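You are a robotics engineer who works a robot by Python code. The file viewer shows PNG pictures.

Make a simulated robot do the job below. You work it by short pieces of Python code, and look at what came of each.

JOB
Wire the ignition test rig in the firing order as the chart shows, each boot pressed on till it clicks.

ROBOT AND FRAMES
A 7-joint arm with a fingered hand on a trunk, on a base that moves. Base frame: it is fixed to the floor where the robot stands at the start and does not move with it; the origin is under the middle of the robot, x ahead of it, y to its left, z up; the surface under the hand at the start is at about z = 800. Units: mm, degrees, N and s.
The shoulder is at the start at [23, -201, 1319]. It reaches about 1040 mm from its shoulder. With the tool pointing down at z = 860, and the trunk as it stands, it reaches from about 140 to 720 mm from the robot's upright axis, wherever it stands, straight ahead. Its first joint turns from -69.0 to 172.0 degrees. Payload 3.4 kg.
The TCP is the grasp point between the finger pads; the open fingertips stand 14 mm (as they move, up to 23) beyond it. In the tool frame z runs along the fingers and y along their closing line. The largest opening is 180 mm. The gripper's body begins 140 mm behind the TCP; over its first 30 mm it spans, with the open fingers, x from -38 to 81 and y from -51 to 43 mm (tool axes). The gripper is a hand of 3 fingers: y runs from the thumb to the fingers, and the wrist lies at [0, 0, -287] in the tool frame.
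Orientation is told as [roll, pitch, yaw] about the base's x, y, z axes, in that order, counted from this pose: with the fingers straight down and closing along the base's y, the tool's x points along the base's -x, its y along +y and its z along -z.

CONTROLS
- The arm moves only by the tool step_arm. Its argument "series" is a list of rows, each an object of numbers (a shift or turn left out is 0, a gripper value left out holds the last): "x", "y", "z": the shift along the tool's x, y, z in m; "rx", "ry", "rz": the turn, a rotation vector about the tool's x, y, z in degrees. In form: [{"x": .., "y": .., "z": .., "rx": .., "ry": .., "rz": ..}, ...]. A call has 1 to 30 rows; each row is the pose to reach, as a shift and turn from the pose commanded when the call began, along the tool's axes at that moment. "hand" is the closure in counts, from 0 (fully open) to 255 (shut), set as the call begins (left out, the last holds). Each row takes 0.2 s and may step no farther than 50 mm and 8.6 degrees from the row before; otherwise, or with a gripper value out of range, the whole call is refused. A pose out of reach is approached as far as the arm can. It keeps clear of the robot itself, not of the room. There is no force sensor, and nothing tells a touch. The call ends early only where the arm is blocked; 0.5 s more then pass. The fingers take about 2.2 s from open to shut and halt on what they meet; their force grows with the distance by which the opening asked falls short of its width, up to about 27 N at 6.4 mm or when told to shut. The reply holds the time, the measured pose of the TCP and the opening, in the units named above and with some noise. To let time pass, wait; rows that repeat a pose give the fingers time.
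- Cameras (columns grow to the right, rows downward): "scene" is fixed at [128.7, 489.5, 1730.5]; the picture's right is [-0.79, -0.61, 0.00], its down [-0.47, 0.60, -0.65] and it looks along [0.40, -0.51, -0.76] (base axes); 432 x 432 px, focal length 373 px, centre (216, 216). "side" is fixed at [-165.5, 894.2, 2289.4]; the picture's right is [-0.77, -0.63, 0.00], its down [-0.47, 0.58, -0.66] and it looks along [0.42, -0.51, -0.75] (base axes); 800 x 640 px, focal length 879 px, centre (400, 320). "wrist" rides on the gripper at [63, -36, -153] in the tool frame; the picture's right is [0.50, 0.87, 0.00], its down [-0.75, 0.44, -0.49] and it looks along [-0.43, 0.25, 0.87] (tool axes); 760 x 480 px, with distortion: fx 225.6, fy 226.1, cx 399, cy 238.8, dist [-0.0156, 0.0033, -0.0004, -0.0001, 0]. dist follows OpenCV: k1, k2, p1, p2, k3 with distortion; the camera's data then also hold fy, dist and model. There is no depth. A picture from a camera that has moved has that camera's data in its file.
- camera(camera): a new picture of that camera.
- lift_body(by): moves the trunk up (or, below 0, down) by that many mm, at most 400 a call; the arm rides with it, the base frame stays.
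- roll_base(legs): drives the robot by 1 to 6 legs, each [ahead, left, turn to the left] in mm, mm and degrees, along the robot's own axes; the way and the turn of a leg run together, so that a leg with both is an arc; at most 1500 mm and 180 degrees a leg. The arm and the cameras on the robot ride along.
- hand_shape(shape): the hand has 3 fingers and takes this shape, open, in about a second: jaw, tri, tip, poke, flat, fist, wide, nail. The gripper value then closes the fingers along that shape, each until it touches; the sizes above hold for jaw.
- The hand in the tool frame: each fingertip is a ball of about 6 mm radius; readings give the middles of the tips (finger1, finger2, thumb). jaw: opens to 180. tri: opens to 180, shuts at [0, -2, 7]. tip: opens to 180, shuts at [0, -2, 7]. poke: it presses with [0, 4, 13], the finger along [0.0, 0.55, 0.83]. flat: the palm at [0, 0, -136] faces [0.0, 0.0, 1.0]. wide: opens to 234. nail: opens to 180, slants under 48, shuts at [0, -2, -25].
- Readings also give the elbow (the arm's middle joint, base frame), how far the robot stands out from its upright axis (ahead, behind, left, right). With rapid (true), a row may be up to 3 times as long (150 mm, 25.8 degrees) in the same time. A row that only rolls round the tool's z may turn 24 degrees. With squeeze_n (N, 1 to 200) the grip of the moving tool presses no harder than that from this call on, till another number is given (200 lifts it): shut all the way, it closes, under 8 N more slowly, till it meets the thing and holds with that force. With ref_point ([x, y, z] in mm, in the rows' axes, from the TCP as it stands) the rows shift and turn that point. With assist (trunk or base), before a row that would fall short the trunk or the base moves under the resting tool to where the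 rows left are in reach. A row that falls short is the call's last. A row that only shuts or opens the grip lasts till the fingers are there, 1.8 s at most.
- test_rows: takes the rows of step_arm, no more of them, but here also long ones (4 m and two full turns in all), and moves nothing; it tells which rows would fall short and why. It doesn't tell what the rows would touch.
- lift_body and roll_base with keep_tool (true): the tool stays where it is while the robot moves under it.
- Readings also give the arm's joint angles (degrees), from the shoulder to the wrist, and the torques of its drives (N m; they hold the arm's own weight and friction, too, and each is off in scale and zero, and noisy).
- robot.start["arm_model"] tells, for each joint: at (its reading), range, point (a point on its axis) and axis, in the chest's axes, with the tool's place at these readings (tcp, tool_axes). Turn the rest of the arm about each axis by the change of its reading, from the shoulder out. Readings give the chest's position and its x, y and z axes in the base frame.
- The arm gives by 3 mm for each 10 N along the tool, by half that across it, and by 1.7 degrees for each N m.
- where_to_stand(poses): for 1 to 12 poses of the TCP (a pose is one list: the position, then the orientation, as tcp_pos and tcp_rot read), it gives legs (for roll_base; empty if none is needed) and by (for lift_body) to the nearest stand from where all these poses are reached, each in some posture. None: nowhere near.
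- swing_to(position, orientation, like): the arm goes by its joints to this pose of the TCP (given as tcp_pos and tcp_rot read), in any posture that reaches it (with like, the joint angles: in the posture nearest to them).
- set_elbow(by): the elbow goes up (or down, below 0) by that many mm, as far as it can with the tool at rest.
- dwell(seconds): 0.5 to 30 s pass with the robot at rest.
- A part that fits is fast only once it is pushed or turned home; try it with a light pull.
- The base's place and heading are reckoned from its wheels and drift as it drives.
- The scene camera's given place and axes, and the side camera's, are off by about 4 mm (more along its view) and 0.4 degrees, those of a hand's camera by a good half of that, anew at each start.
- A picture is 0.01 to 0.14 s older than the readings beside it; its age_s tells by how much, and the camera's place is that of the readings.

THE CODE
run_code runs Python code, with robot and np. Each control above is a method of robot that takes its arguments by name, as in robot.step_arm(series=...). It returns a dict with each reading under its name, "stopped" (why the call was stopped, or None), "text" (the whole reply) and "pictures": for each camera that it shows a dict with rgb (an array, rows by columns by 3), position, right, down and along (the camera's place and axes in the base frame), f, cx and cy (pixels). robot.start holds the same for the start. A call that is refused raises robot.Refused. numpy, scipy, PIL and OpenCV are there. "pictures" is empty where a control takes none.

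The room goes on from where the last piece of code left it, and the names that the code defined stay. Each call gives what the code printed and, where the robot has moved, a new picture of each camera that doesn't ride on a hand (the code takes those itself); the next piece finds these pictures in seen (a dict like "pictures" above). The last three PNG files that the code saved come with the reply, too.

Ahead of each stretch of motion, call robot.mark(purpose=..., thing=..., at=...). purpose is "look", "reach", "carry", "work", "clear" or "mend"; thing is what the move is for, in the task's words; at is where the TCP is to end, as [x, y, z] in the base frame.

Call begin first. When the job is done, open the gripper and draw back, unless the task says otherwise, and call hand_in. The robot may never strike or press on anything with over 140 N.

Request:
begin()

```text
The code runs in /workdir/runs/start0.
t: 0.0
tcp_pos: [378.4, -226.7, 1108.7]
tcp_rot: [0.1, 0.1, 0.1]
gripper_width: 180.0
shape: jaw
fingertips: [[82.8, 48.0, 6.6], [-83.0, 48.1, 6.9], [0.9, -95.2, 6.7]]
joint angles: [-27.3, 132.4, 24.4, 122.3, -62.0, 63.4, 134.9]
joint torques: [14.84, 11.97, 7.39, -1.05, 1.03, -0.15, 0.08]
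elbow: [176.0, -474.7, 1544.7]
trunk travel left (down, up): [-425.0, 117.0]
robot x, y, heading: [-4.0, 1.4, -0.1]
stands out: [484.0, 256.0, 239.0, 570.0]
chest position: [6.1, -6.5, 1317.6]
chest axes: [[0.9999, 0.0, -0.0107], [0.0, 1.0, 0.0046], [0.0107, -0.0046, 0.9999]]
at 0 s; pictures: scene, side
```

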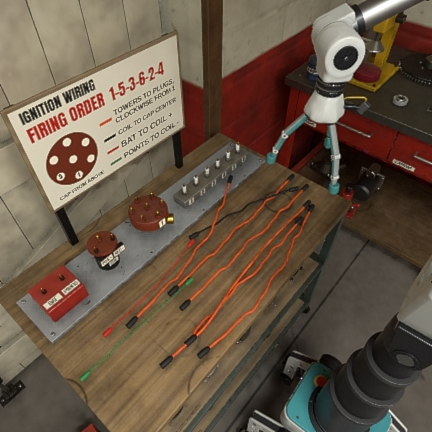

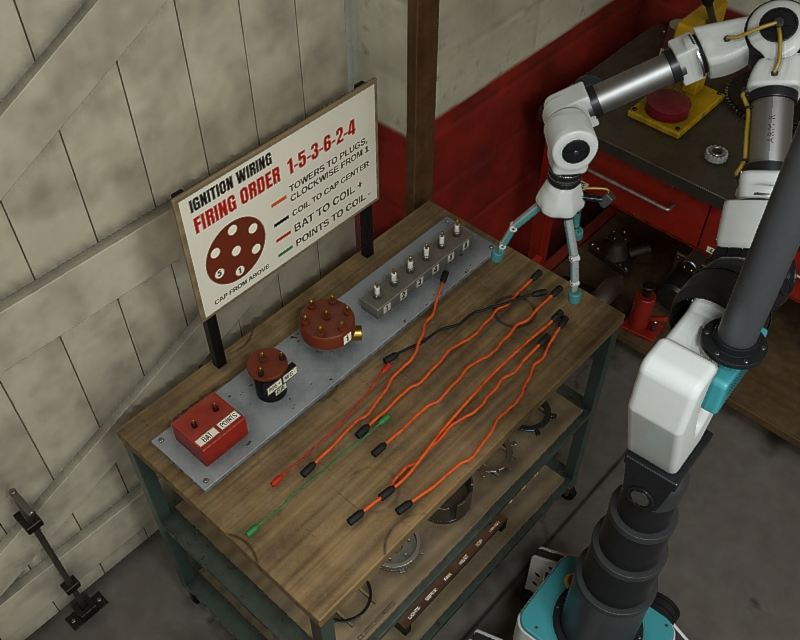

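```python
import numpy as np, cv2, json
from PIL import Image
print(robot.start.keys())
for k,v in robot.start.items():
    if k not in('pictures','text'): print(k, v)
P=robot.start['pictures']
for k,v in P.items():
    print(k,{a:b for a,b in v.items() if a!='rgb'})
r=robot.camera(camera='wrist')
print(r['text'])
w=r['pictures']['wrist']
print({a:b for a,b in w.items() if a!='rgb'})
Image.fromarray(w['rgb']).resize((1520,960),Image.LANCZOS).save('w0.png')
Image.fromarray(P['side']['rgb']).crop((110,170,640,630)).resize((1590,1380),Image.LANCZOS).save('side0.png')
Image.fromarray(P['scene']['rgb']).resize((1296,1296),Image.LANCZOS).save('scene0.png')
```

```text
dict_keys(['stopped', 'text', 't', 'tcp_pos', 'tcp_rot', 'gripper_width', 'shape', 'fingertips', 'joint angles', 'joint torques', 'elbow', 'trunk travel left (down, up)', 'robot x, y, heading', 'stands out', 'chest position', 'chest axes', 'pictures', 'arm_model'])
stopped None
t 0.0
tcp_pos [378.4, -226.7, 1108.7]
tcp_rot [0.1, 0.1, 0.1]
gripper_width 180.0
shape jaw
fingertips [[82.8, 48.0, 6.6], [-83.0, 48.1, 6.9], [0.9, -95.2, 6.7]]
joint angles [-27.3, 132.4, 24.4, 122.3, -62.0, 63.4, 134.9]
joint torques [14.84, 11.97, 7.39, -1.05, 1.03, -0.15, 0.08]
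elbow [176.0, -474.7, 1544.7]
trunk travel left (down, up) [-425.0, 117.0]
robot x, y, heading [-4.0, 1.4, -0.1]
stands out [484.0, 256.0, 239.0, 570.0]
chest position [6.1, -6.5, 1317.6]
chest axes [[0.9999, 0.0, -0.0107], [0.0, 1.0, 0.0046], [0.0107, -0.0046, 0.9999]]
arm_model {'at': [-27.27, 132.36, 24.4, 122.3, -62.02, 63.43, 134.92], 'range': [[-66.0, 170.0], [-23.0, 147.0], [-147.0, 147.0], [2.0, 144.0], [-164.0, 164.0], [-115.0, 115.0], [-172.0, 172.0]], 'point': [[17.3, -119.9, 1.1], [17.3, -194.8, 1.5], [52.8, -279.8, 71.1], [166.1, -469.2, 228.8], [263.3, -413.0, 192.1], [370.6, -214.3, 83.8], [371.3, -214.8, 28.8]], 'axis': [[0.0, -1.0, 0.0046], [-0.8898, 0.0022, 0.4563], [0.3074, -0.7361, 0.603], [-0.0605, 0.6173, 0.7844], [0.6384, 0.628, -0.445], [-0.706, 0.7081, -0.0135], [0.0113, -0.0077, -0.9999]], 'slides': [False, False, False, False, False, False, False], 'tcp': [373.9, -216.6, -203.4], 'tool_axes': [[-0.9999, 0.0001, -0.0113], [0.0002, 1.0, -0.0077], [0.0113, -0.0077, -0.9999]]}
scene {'position': array([ 128.7,  489.5, 1730.5]), 'right': array([-0.7886, -0.6149,  0.    ]), 'down': array([-0.466 ,  0.5976, -0.6525]), 'along': array([ 0.4012, -0.5145, -0.7578]), 'f': 372.8, 'cx': 216.0, 'cy': 216.0, 'age_s': 0.029}
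wrist {'position': array([ 316.1, -261.8, 1262.1]), 'right': array([-0.4992,  0.8665,  0.0018]), 'down': array([0.755 , 0.4339, 0.4917]), 'along': array([ 0.4253,  0.2468, -0.8708]), 'f': 225.6, 'cx': 399.0, 'cy': 238.8, 'fy': 226.1, 'dist': array([-0.0156,  0.0033, -0.0004, -0.0001,  0.    ]), 'model': 'radial', 'age_s': 0.047}
side {'position': array([-165.5,  894.2, 2289.4]), 'right': array([-0.7736, -0.6337,  0.    ]), 'down': array([-0.4735,  0.578 , -0.6646]), 'along': array([ 0.4211, -0.5141, -0.7472]), 'f': 879.2, 'cx': 400.0, 'cy': 320.0, 'age_s': 0.035}
taken
{'position': array([ 316.1, -261.8, 1262.1]), 'right': array([-0.4992,  0.8665,  0.0018]), 'down': array([0.755 , 0.4339, 0.4917]), 'along': array([ 0.4253,  0.2468, -0.8708]), 'f': 225.6, 'cx': 399.0, 'cy': 238.8, 'fy': 226.1, 'dist': array([-0.0156,  0.0033, -0.0004, -0.0001,  0.    ]), 'model': 'radial', 'age_s': 0.047}
at 0 s; pictures: w0.png, side0.png, scene0.png
```

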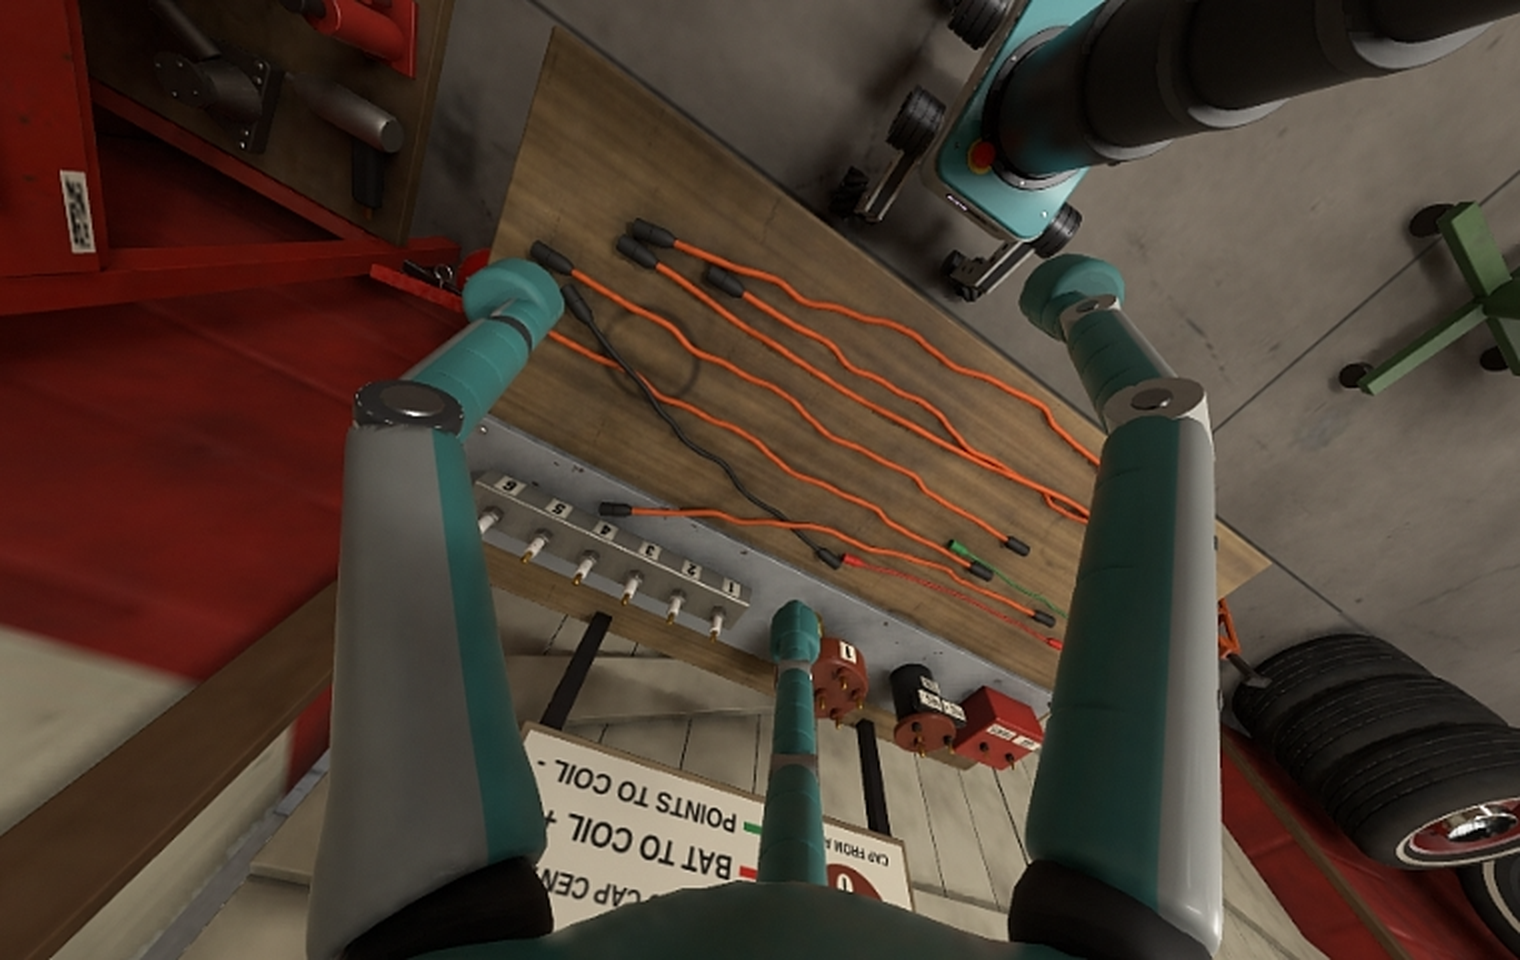

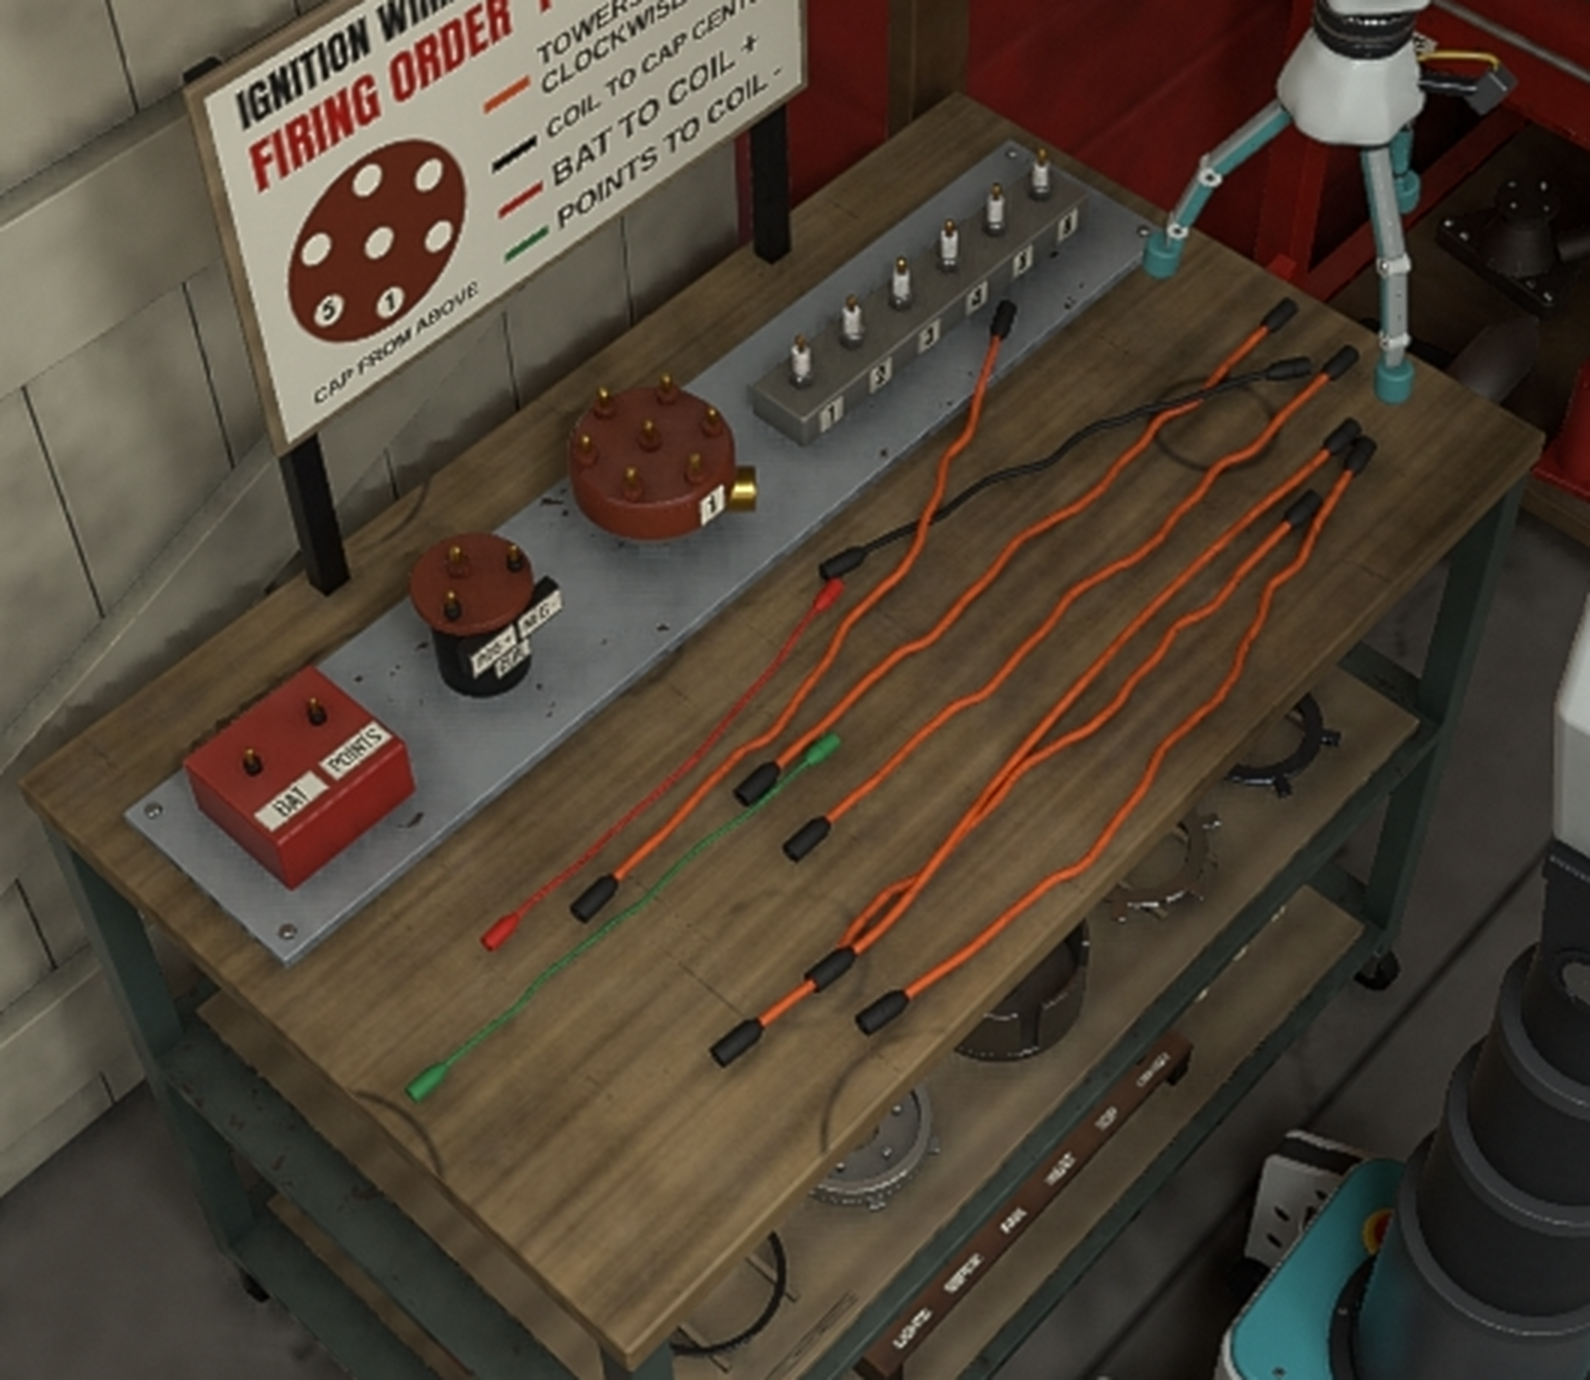

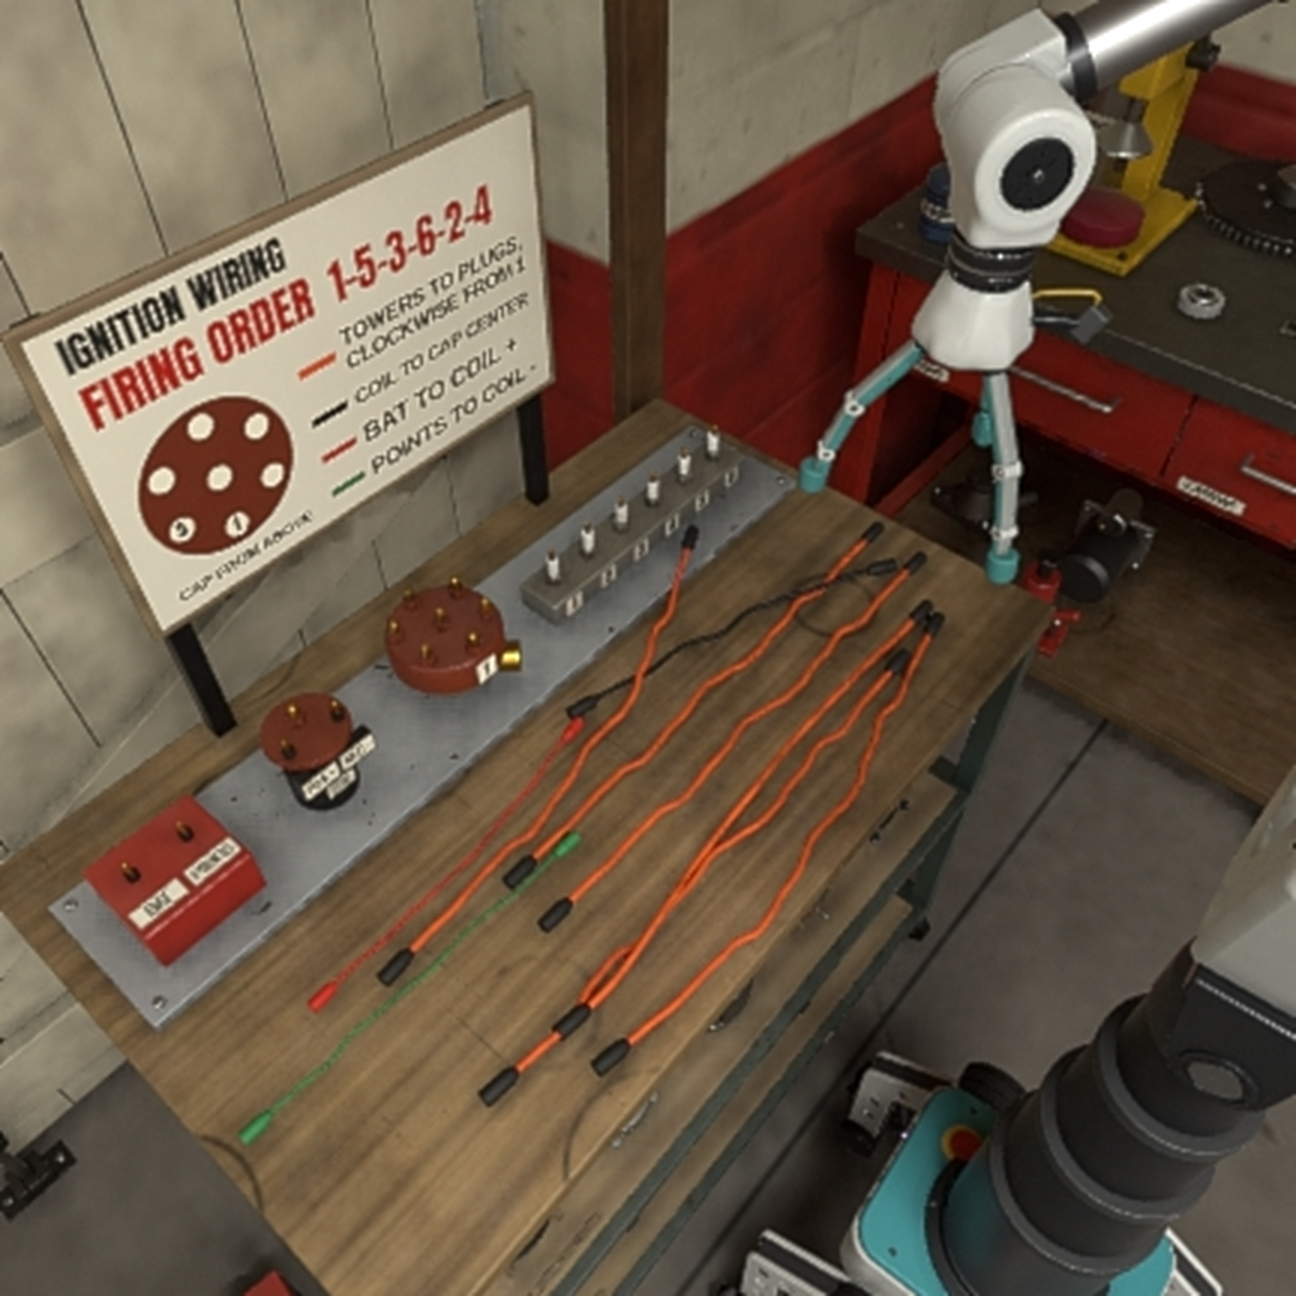

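```python
from scipy.spatial.transform import Rotation as Rot
from scipy.optimize import least_squares
def avg(cam,n=6):
    ims=[];pp=[]
    for i in range(n):
        p=robot.camera(camera=cam)['pictures'][cam]; ims.append(p['rgb'].astype(np.float32)); pp.append(p)
    q=dict(pp[-1]); q['rgb']=np.clip(np.mean(ims,0),0,255).astype(np.uint8)
    for k in('position','right','down','along'): q[k]=np.mean([np.array(p[k]) for p in pp],0)
    return q
def Rc(c):
    M=np.array([c['right'],c['down'],c['along']],float).T
    U,_,V=np.linalg.svd(M); return U@V
def Kc(c): return np.array([[c['f'],0,c['cx']],[0,c.get('fy',c['f']),c['cy']],[0,0,1.]])
def ray(c,uv):
    d=np.array(c.get('dist',np.zeros(5)),float)
    n=cv2.undistortPoints(np.array([[uv]],float),Kc(c),d)[0,0]
    v=Rc(c)@np.array([n[0],n[1],1.]); return np.array(c['position'],float),v/np.linalg.norm(v)
def proj(c,X):
    X=np.atleast_2d(np.array(X,float)); Y=(X-np.array(c['position']))@Rc(c)
    d=np.array(c.get('dist',np.zeros(5)),float)
    o=cv2.projectPoints(Y.reshape(-1,1,3),np.zeros(3),np.zeros(3),Kc(c),d)[0][:,0]
    return o[0] if len(o)==1 else o
def onz(c,uv,z):
    o,d=ray(c,uv); return o+d*(z-o[2])/d[2]
def tri(obs):
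    A=np.zeros((3,3));b=np.zeros(3)
    for c,uv in obs:
        o,d=ray(c,uv); M=np.eye(3)-np.outer(d,d); A+=M;b+=M@o
    X=np.linalg.solve(A,b); return X,[np.round(proj(c,X)-np.array(uv),1) for c,uv in obs]
def crop(c,box,s,name,grid=10,marks=None):
    x0,y0,x1,y1=[int(v) for v in box]
    im=np.array(Image.fromarray(c['rgb']).crop((x0,y0,x1,y1)).resize(((x1-x0)*s,(y1-y0)*s),Image.BICUBIC))
    im=np.ascontiguousarray(im)
    if grid:
        for x in range(-(-x0//grid)*grid,x1,grid):
            X=int((x-x0+.5)*s); cv2.line(im,(X,0),(X,8),(255,255,0),1); cv2.putText(im,str(x),(X-12,20),0,0.38,(255,255,0),1)
        for y in range(-(-y0//grid)*grid,y1,grid):
            Y=int((y-y0+.5)*s); cv2.line(im,(0,Y),(8,Y),(255,255,0),1); cv2.putText(im,str(y),(10,Y+4),0,0.38,(255,255,0),1)
    if marks is not None:
        for m in np.atleast_2d(marks):
            X,Y=int((m[0]-x0+.5)*s),int((m[1]-y0+.5)*s); cv2.drawMarker(im,(X,Y),(0,255,255),cv2.MARKER_CROSS,9,1)
    if name: Image.fromarray(im).save(name)
    return im
S0=avg('side',8);C0=avg('scene',8);W0=avg('wrist',8)
crop(S0,(160,280,380,480),7,'a.png')
crop(S0,(350,200,580,380),7,'b.png')
crop(W0,(230,220,540,400),5,'c.png')
```

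```text
at 0 s; pictures: a.png, b.png, c.png
```

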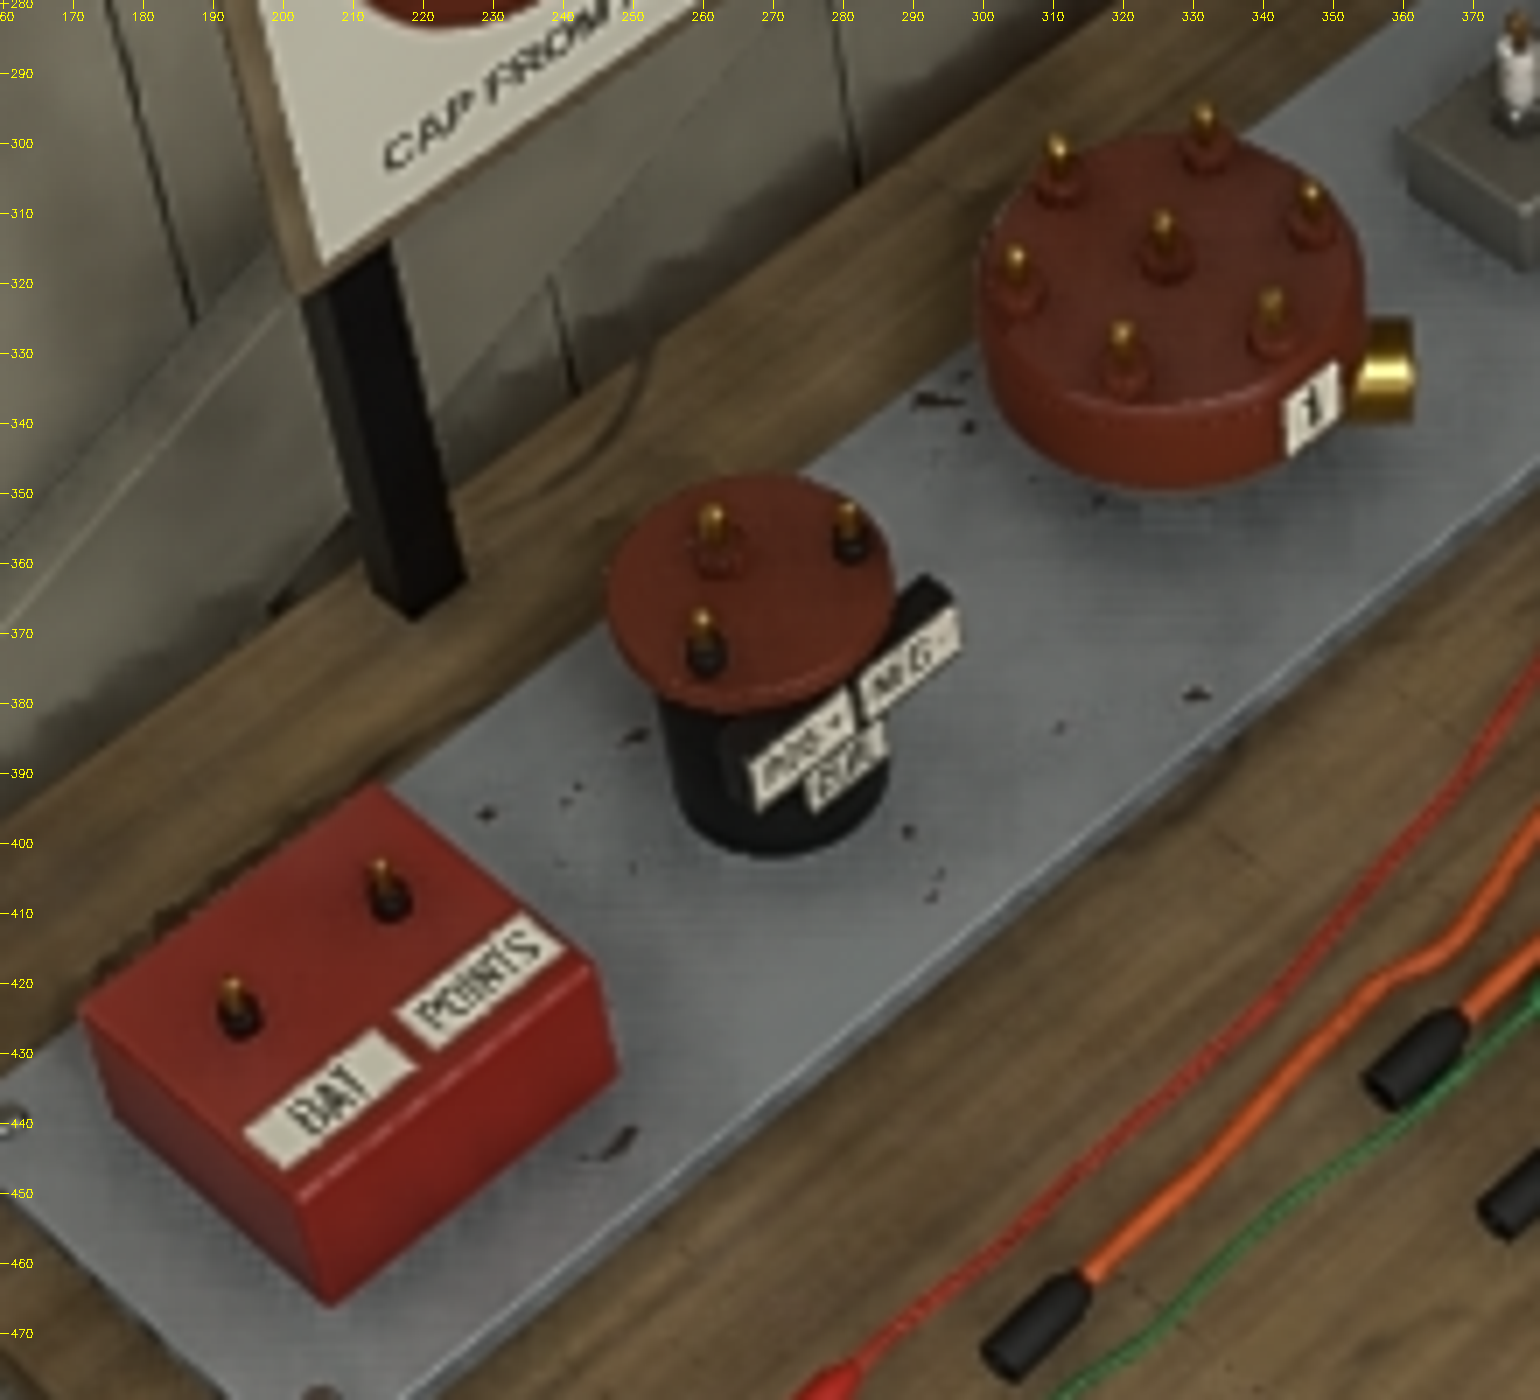

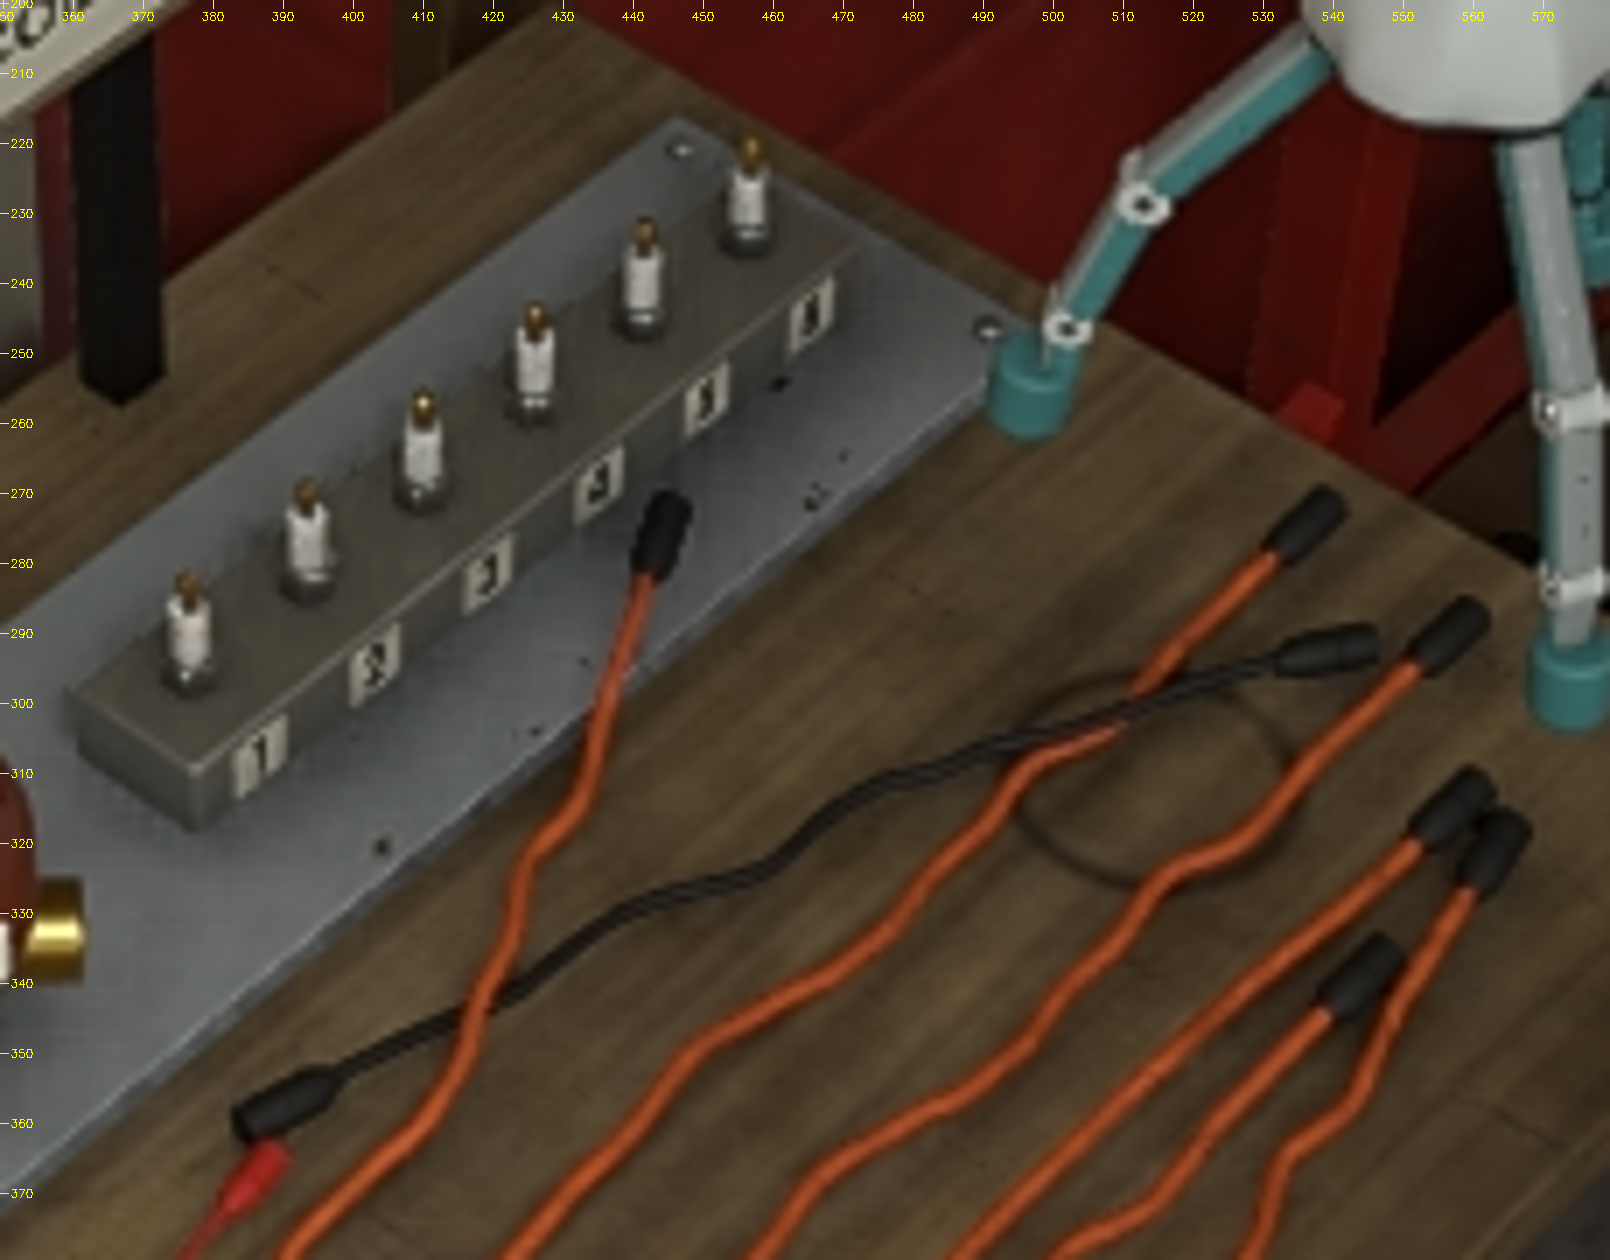

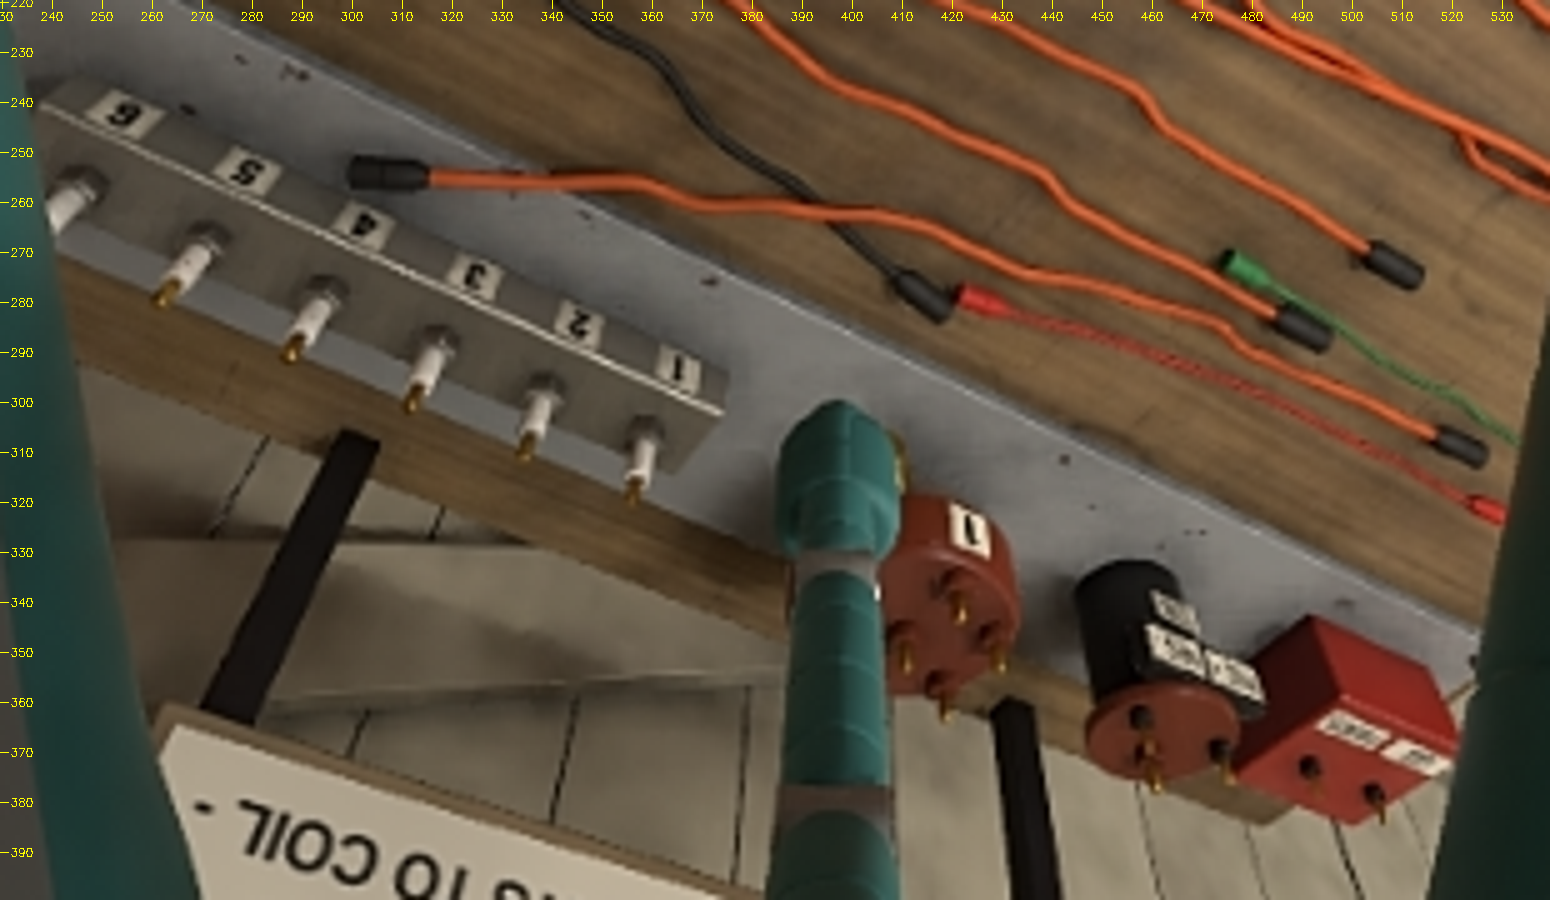

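```python
sd=dict(BAT=(192.8,420.2),PTS=(213.9,403.2),CP=(259.8,367.6),CN=(280.6,352.4),HT=(261.4,352.6),T1=(341.2,321.9),T5=(319.8,326.8),T3=(304.5,315.8),T6=(310.5,300.4),T2=(331.5,295.5),T4=(346.8,306.8),CC=(325.6,310.9),P1=(376.4,282.1),P2=(393.2,269.1),P3=(409.8,256.2),P4=(425.9,243.9),P5=(441.6,231.8),P6=(456.9,220.4))
wr=dict(P1=(356.3,319.1),P2=(334.7,309.9),P3=(311.9,300.5),P4=(287.7,290.3),P5=(261.9,279.3),T1=(421.7,342.9),T5=(429.7,352.7),T3=(418.7,362.9),CC=(410.9,352.5),CN=(459.1,369.9),HT=(461.1,377.1),CP=(475.5,375.5),PTS=(493.3,378.5),BAT=(506.1,383.3))
for k in wr:
    X,e=tri([(S0,sd[k]),(W0,wr[k])]); print(k,X.round(1),e)
# plate marks
for a,b in [((404.1,320.4),(371.5,275.5)),((330.5,378.7),(442.3,311.3)),((460.8,254.3),(267.0,241.3))]:
    print(tri([(S0,a),(W0,b)]))
crop(S0,(230,340,450,550),7,'a.png')
crop(W0,(250,95,560,300),5,'b.png')
crop(C0,(20,130,330,390),5,'c.png')
```

```text
P1 [ 744.2 -131.7  880.6] [array([-0.4, -1.3]), array([ 0.8, -1. ])]
P2 [ 742.5 -188.4  879.2] [array([-0.4, -1.4]), array([ 1. , -1.1])]
P3 [ 739.8 -245.   879.4] [array([-0.4, -1.5]), array([ 1.2, -1.2])]
P4 [ 737.4 -301.9  878.7] [array([-0.4, -1.7]), array([ 1.6, -1.3])]
P5 [ 735.2 -359.4  877.8] [array([-0.3, -1.9]), array([ 1.9, -1.4])]
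T1 [704.9  27.6 913.2] [array([-0.5, -1.1]), array([ 0.6, -1. ])]
T5 [729.3  66.4 912.7] [array([-0.3, -0.7]), array([ 0.3, -0.5])]
T3 [775.6  64.1 913.9] [array([-0.4, -1.2]), array([ 0.6, -0.9])]
CC [751.   25.2 912.6] [array([-0.4, -0.9]), array([ 0.5, -0.8])]
CN [743.1 169.  917.5] [array([-0.8, -1.6]), array([ 0.7, -1.3])]
HT [770.2 195.3 917.7] [array([-0.3, -0.7]), array([ 0.3, -0.5])]
CP [745.2 224.6 917.6] [array([-0.4, -0.7]), array([ 0.3, -0.6])]
PTS [773.4 329.1 884. ] [array([-0.4, -0.8]), array([ 0.3, -0.5])]
BAT [775.3 382.8 883.3] [array([-0.4, -0.7]), array([ 0.2, -0.5])]
(array([ 669.49588047, -137.8247301 ,  798.79646244]), [array([-0.6, -1. ]), array([ 0.6, -0.8])])
(array([682.8526172 ,  94.40526573, 802.66374661]), [array([-0.4, -0.7]), array([ 0.3, -0.5])])
(array([ 703.50803072, -398.77535574,  793.8236845 ]), [array([-0.6, -1.8]), array([ 1.6, -1.4])])
at 0 s; pictures: a.png, b.png, c.png
```

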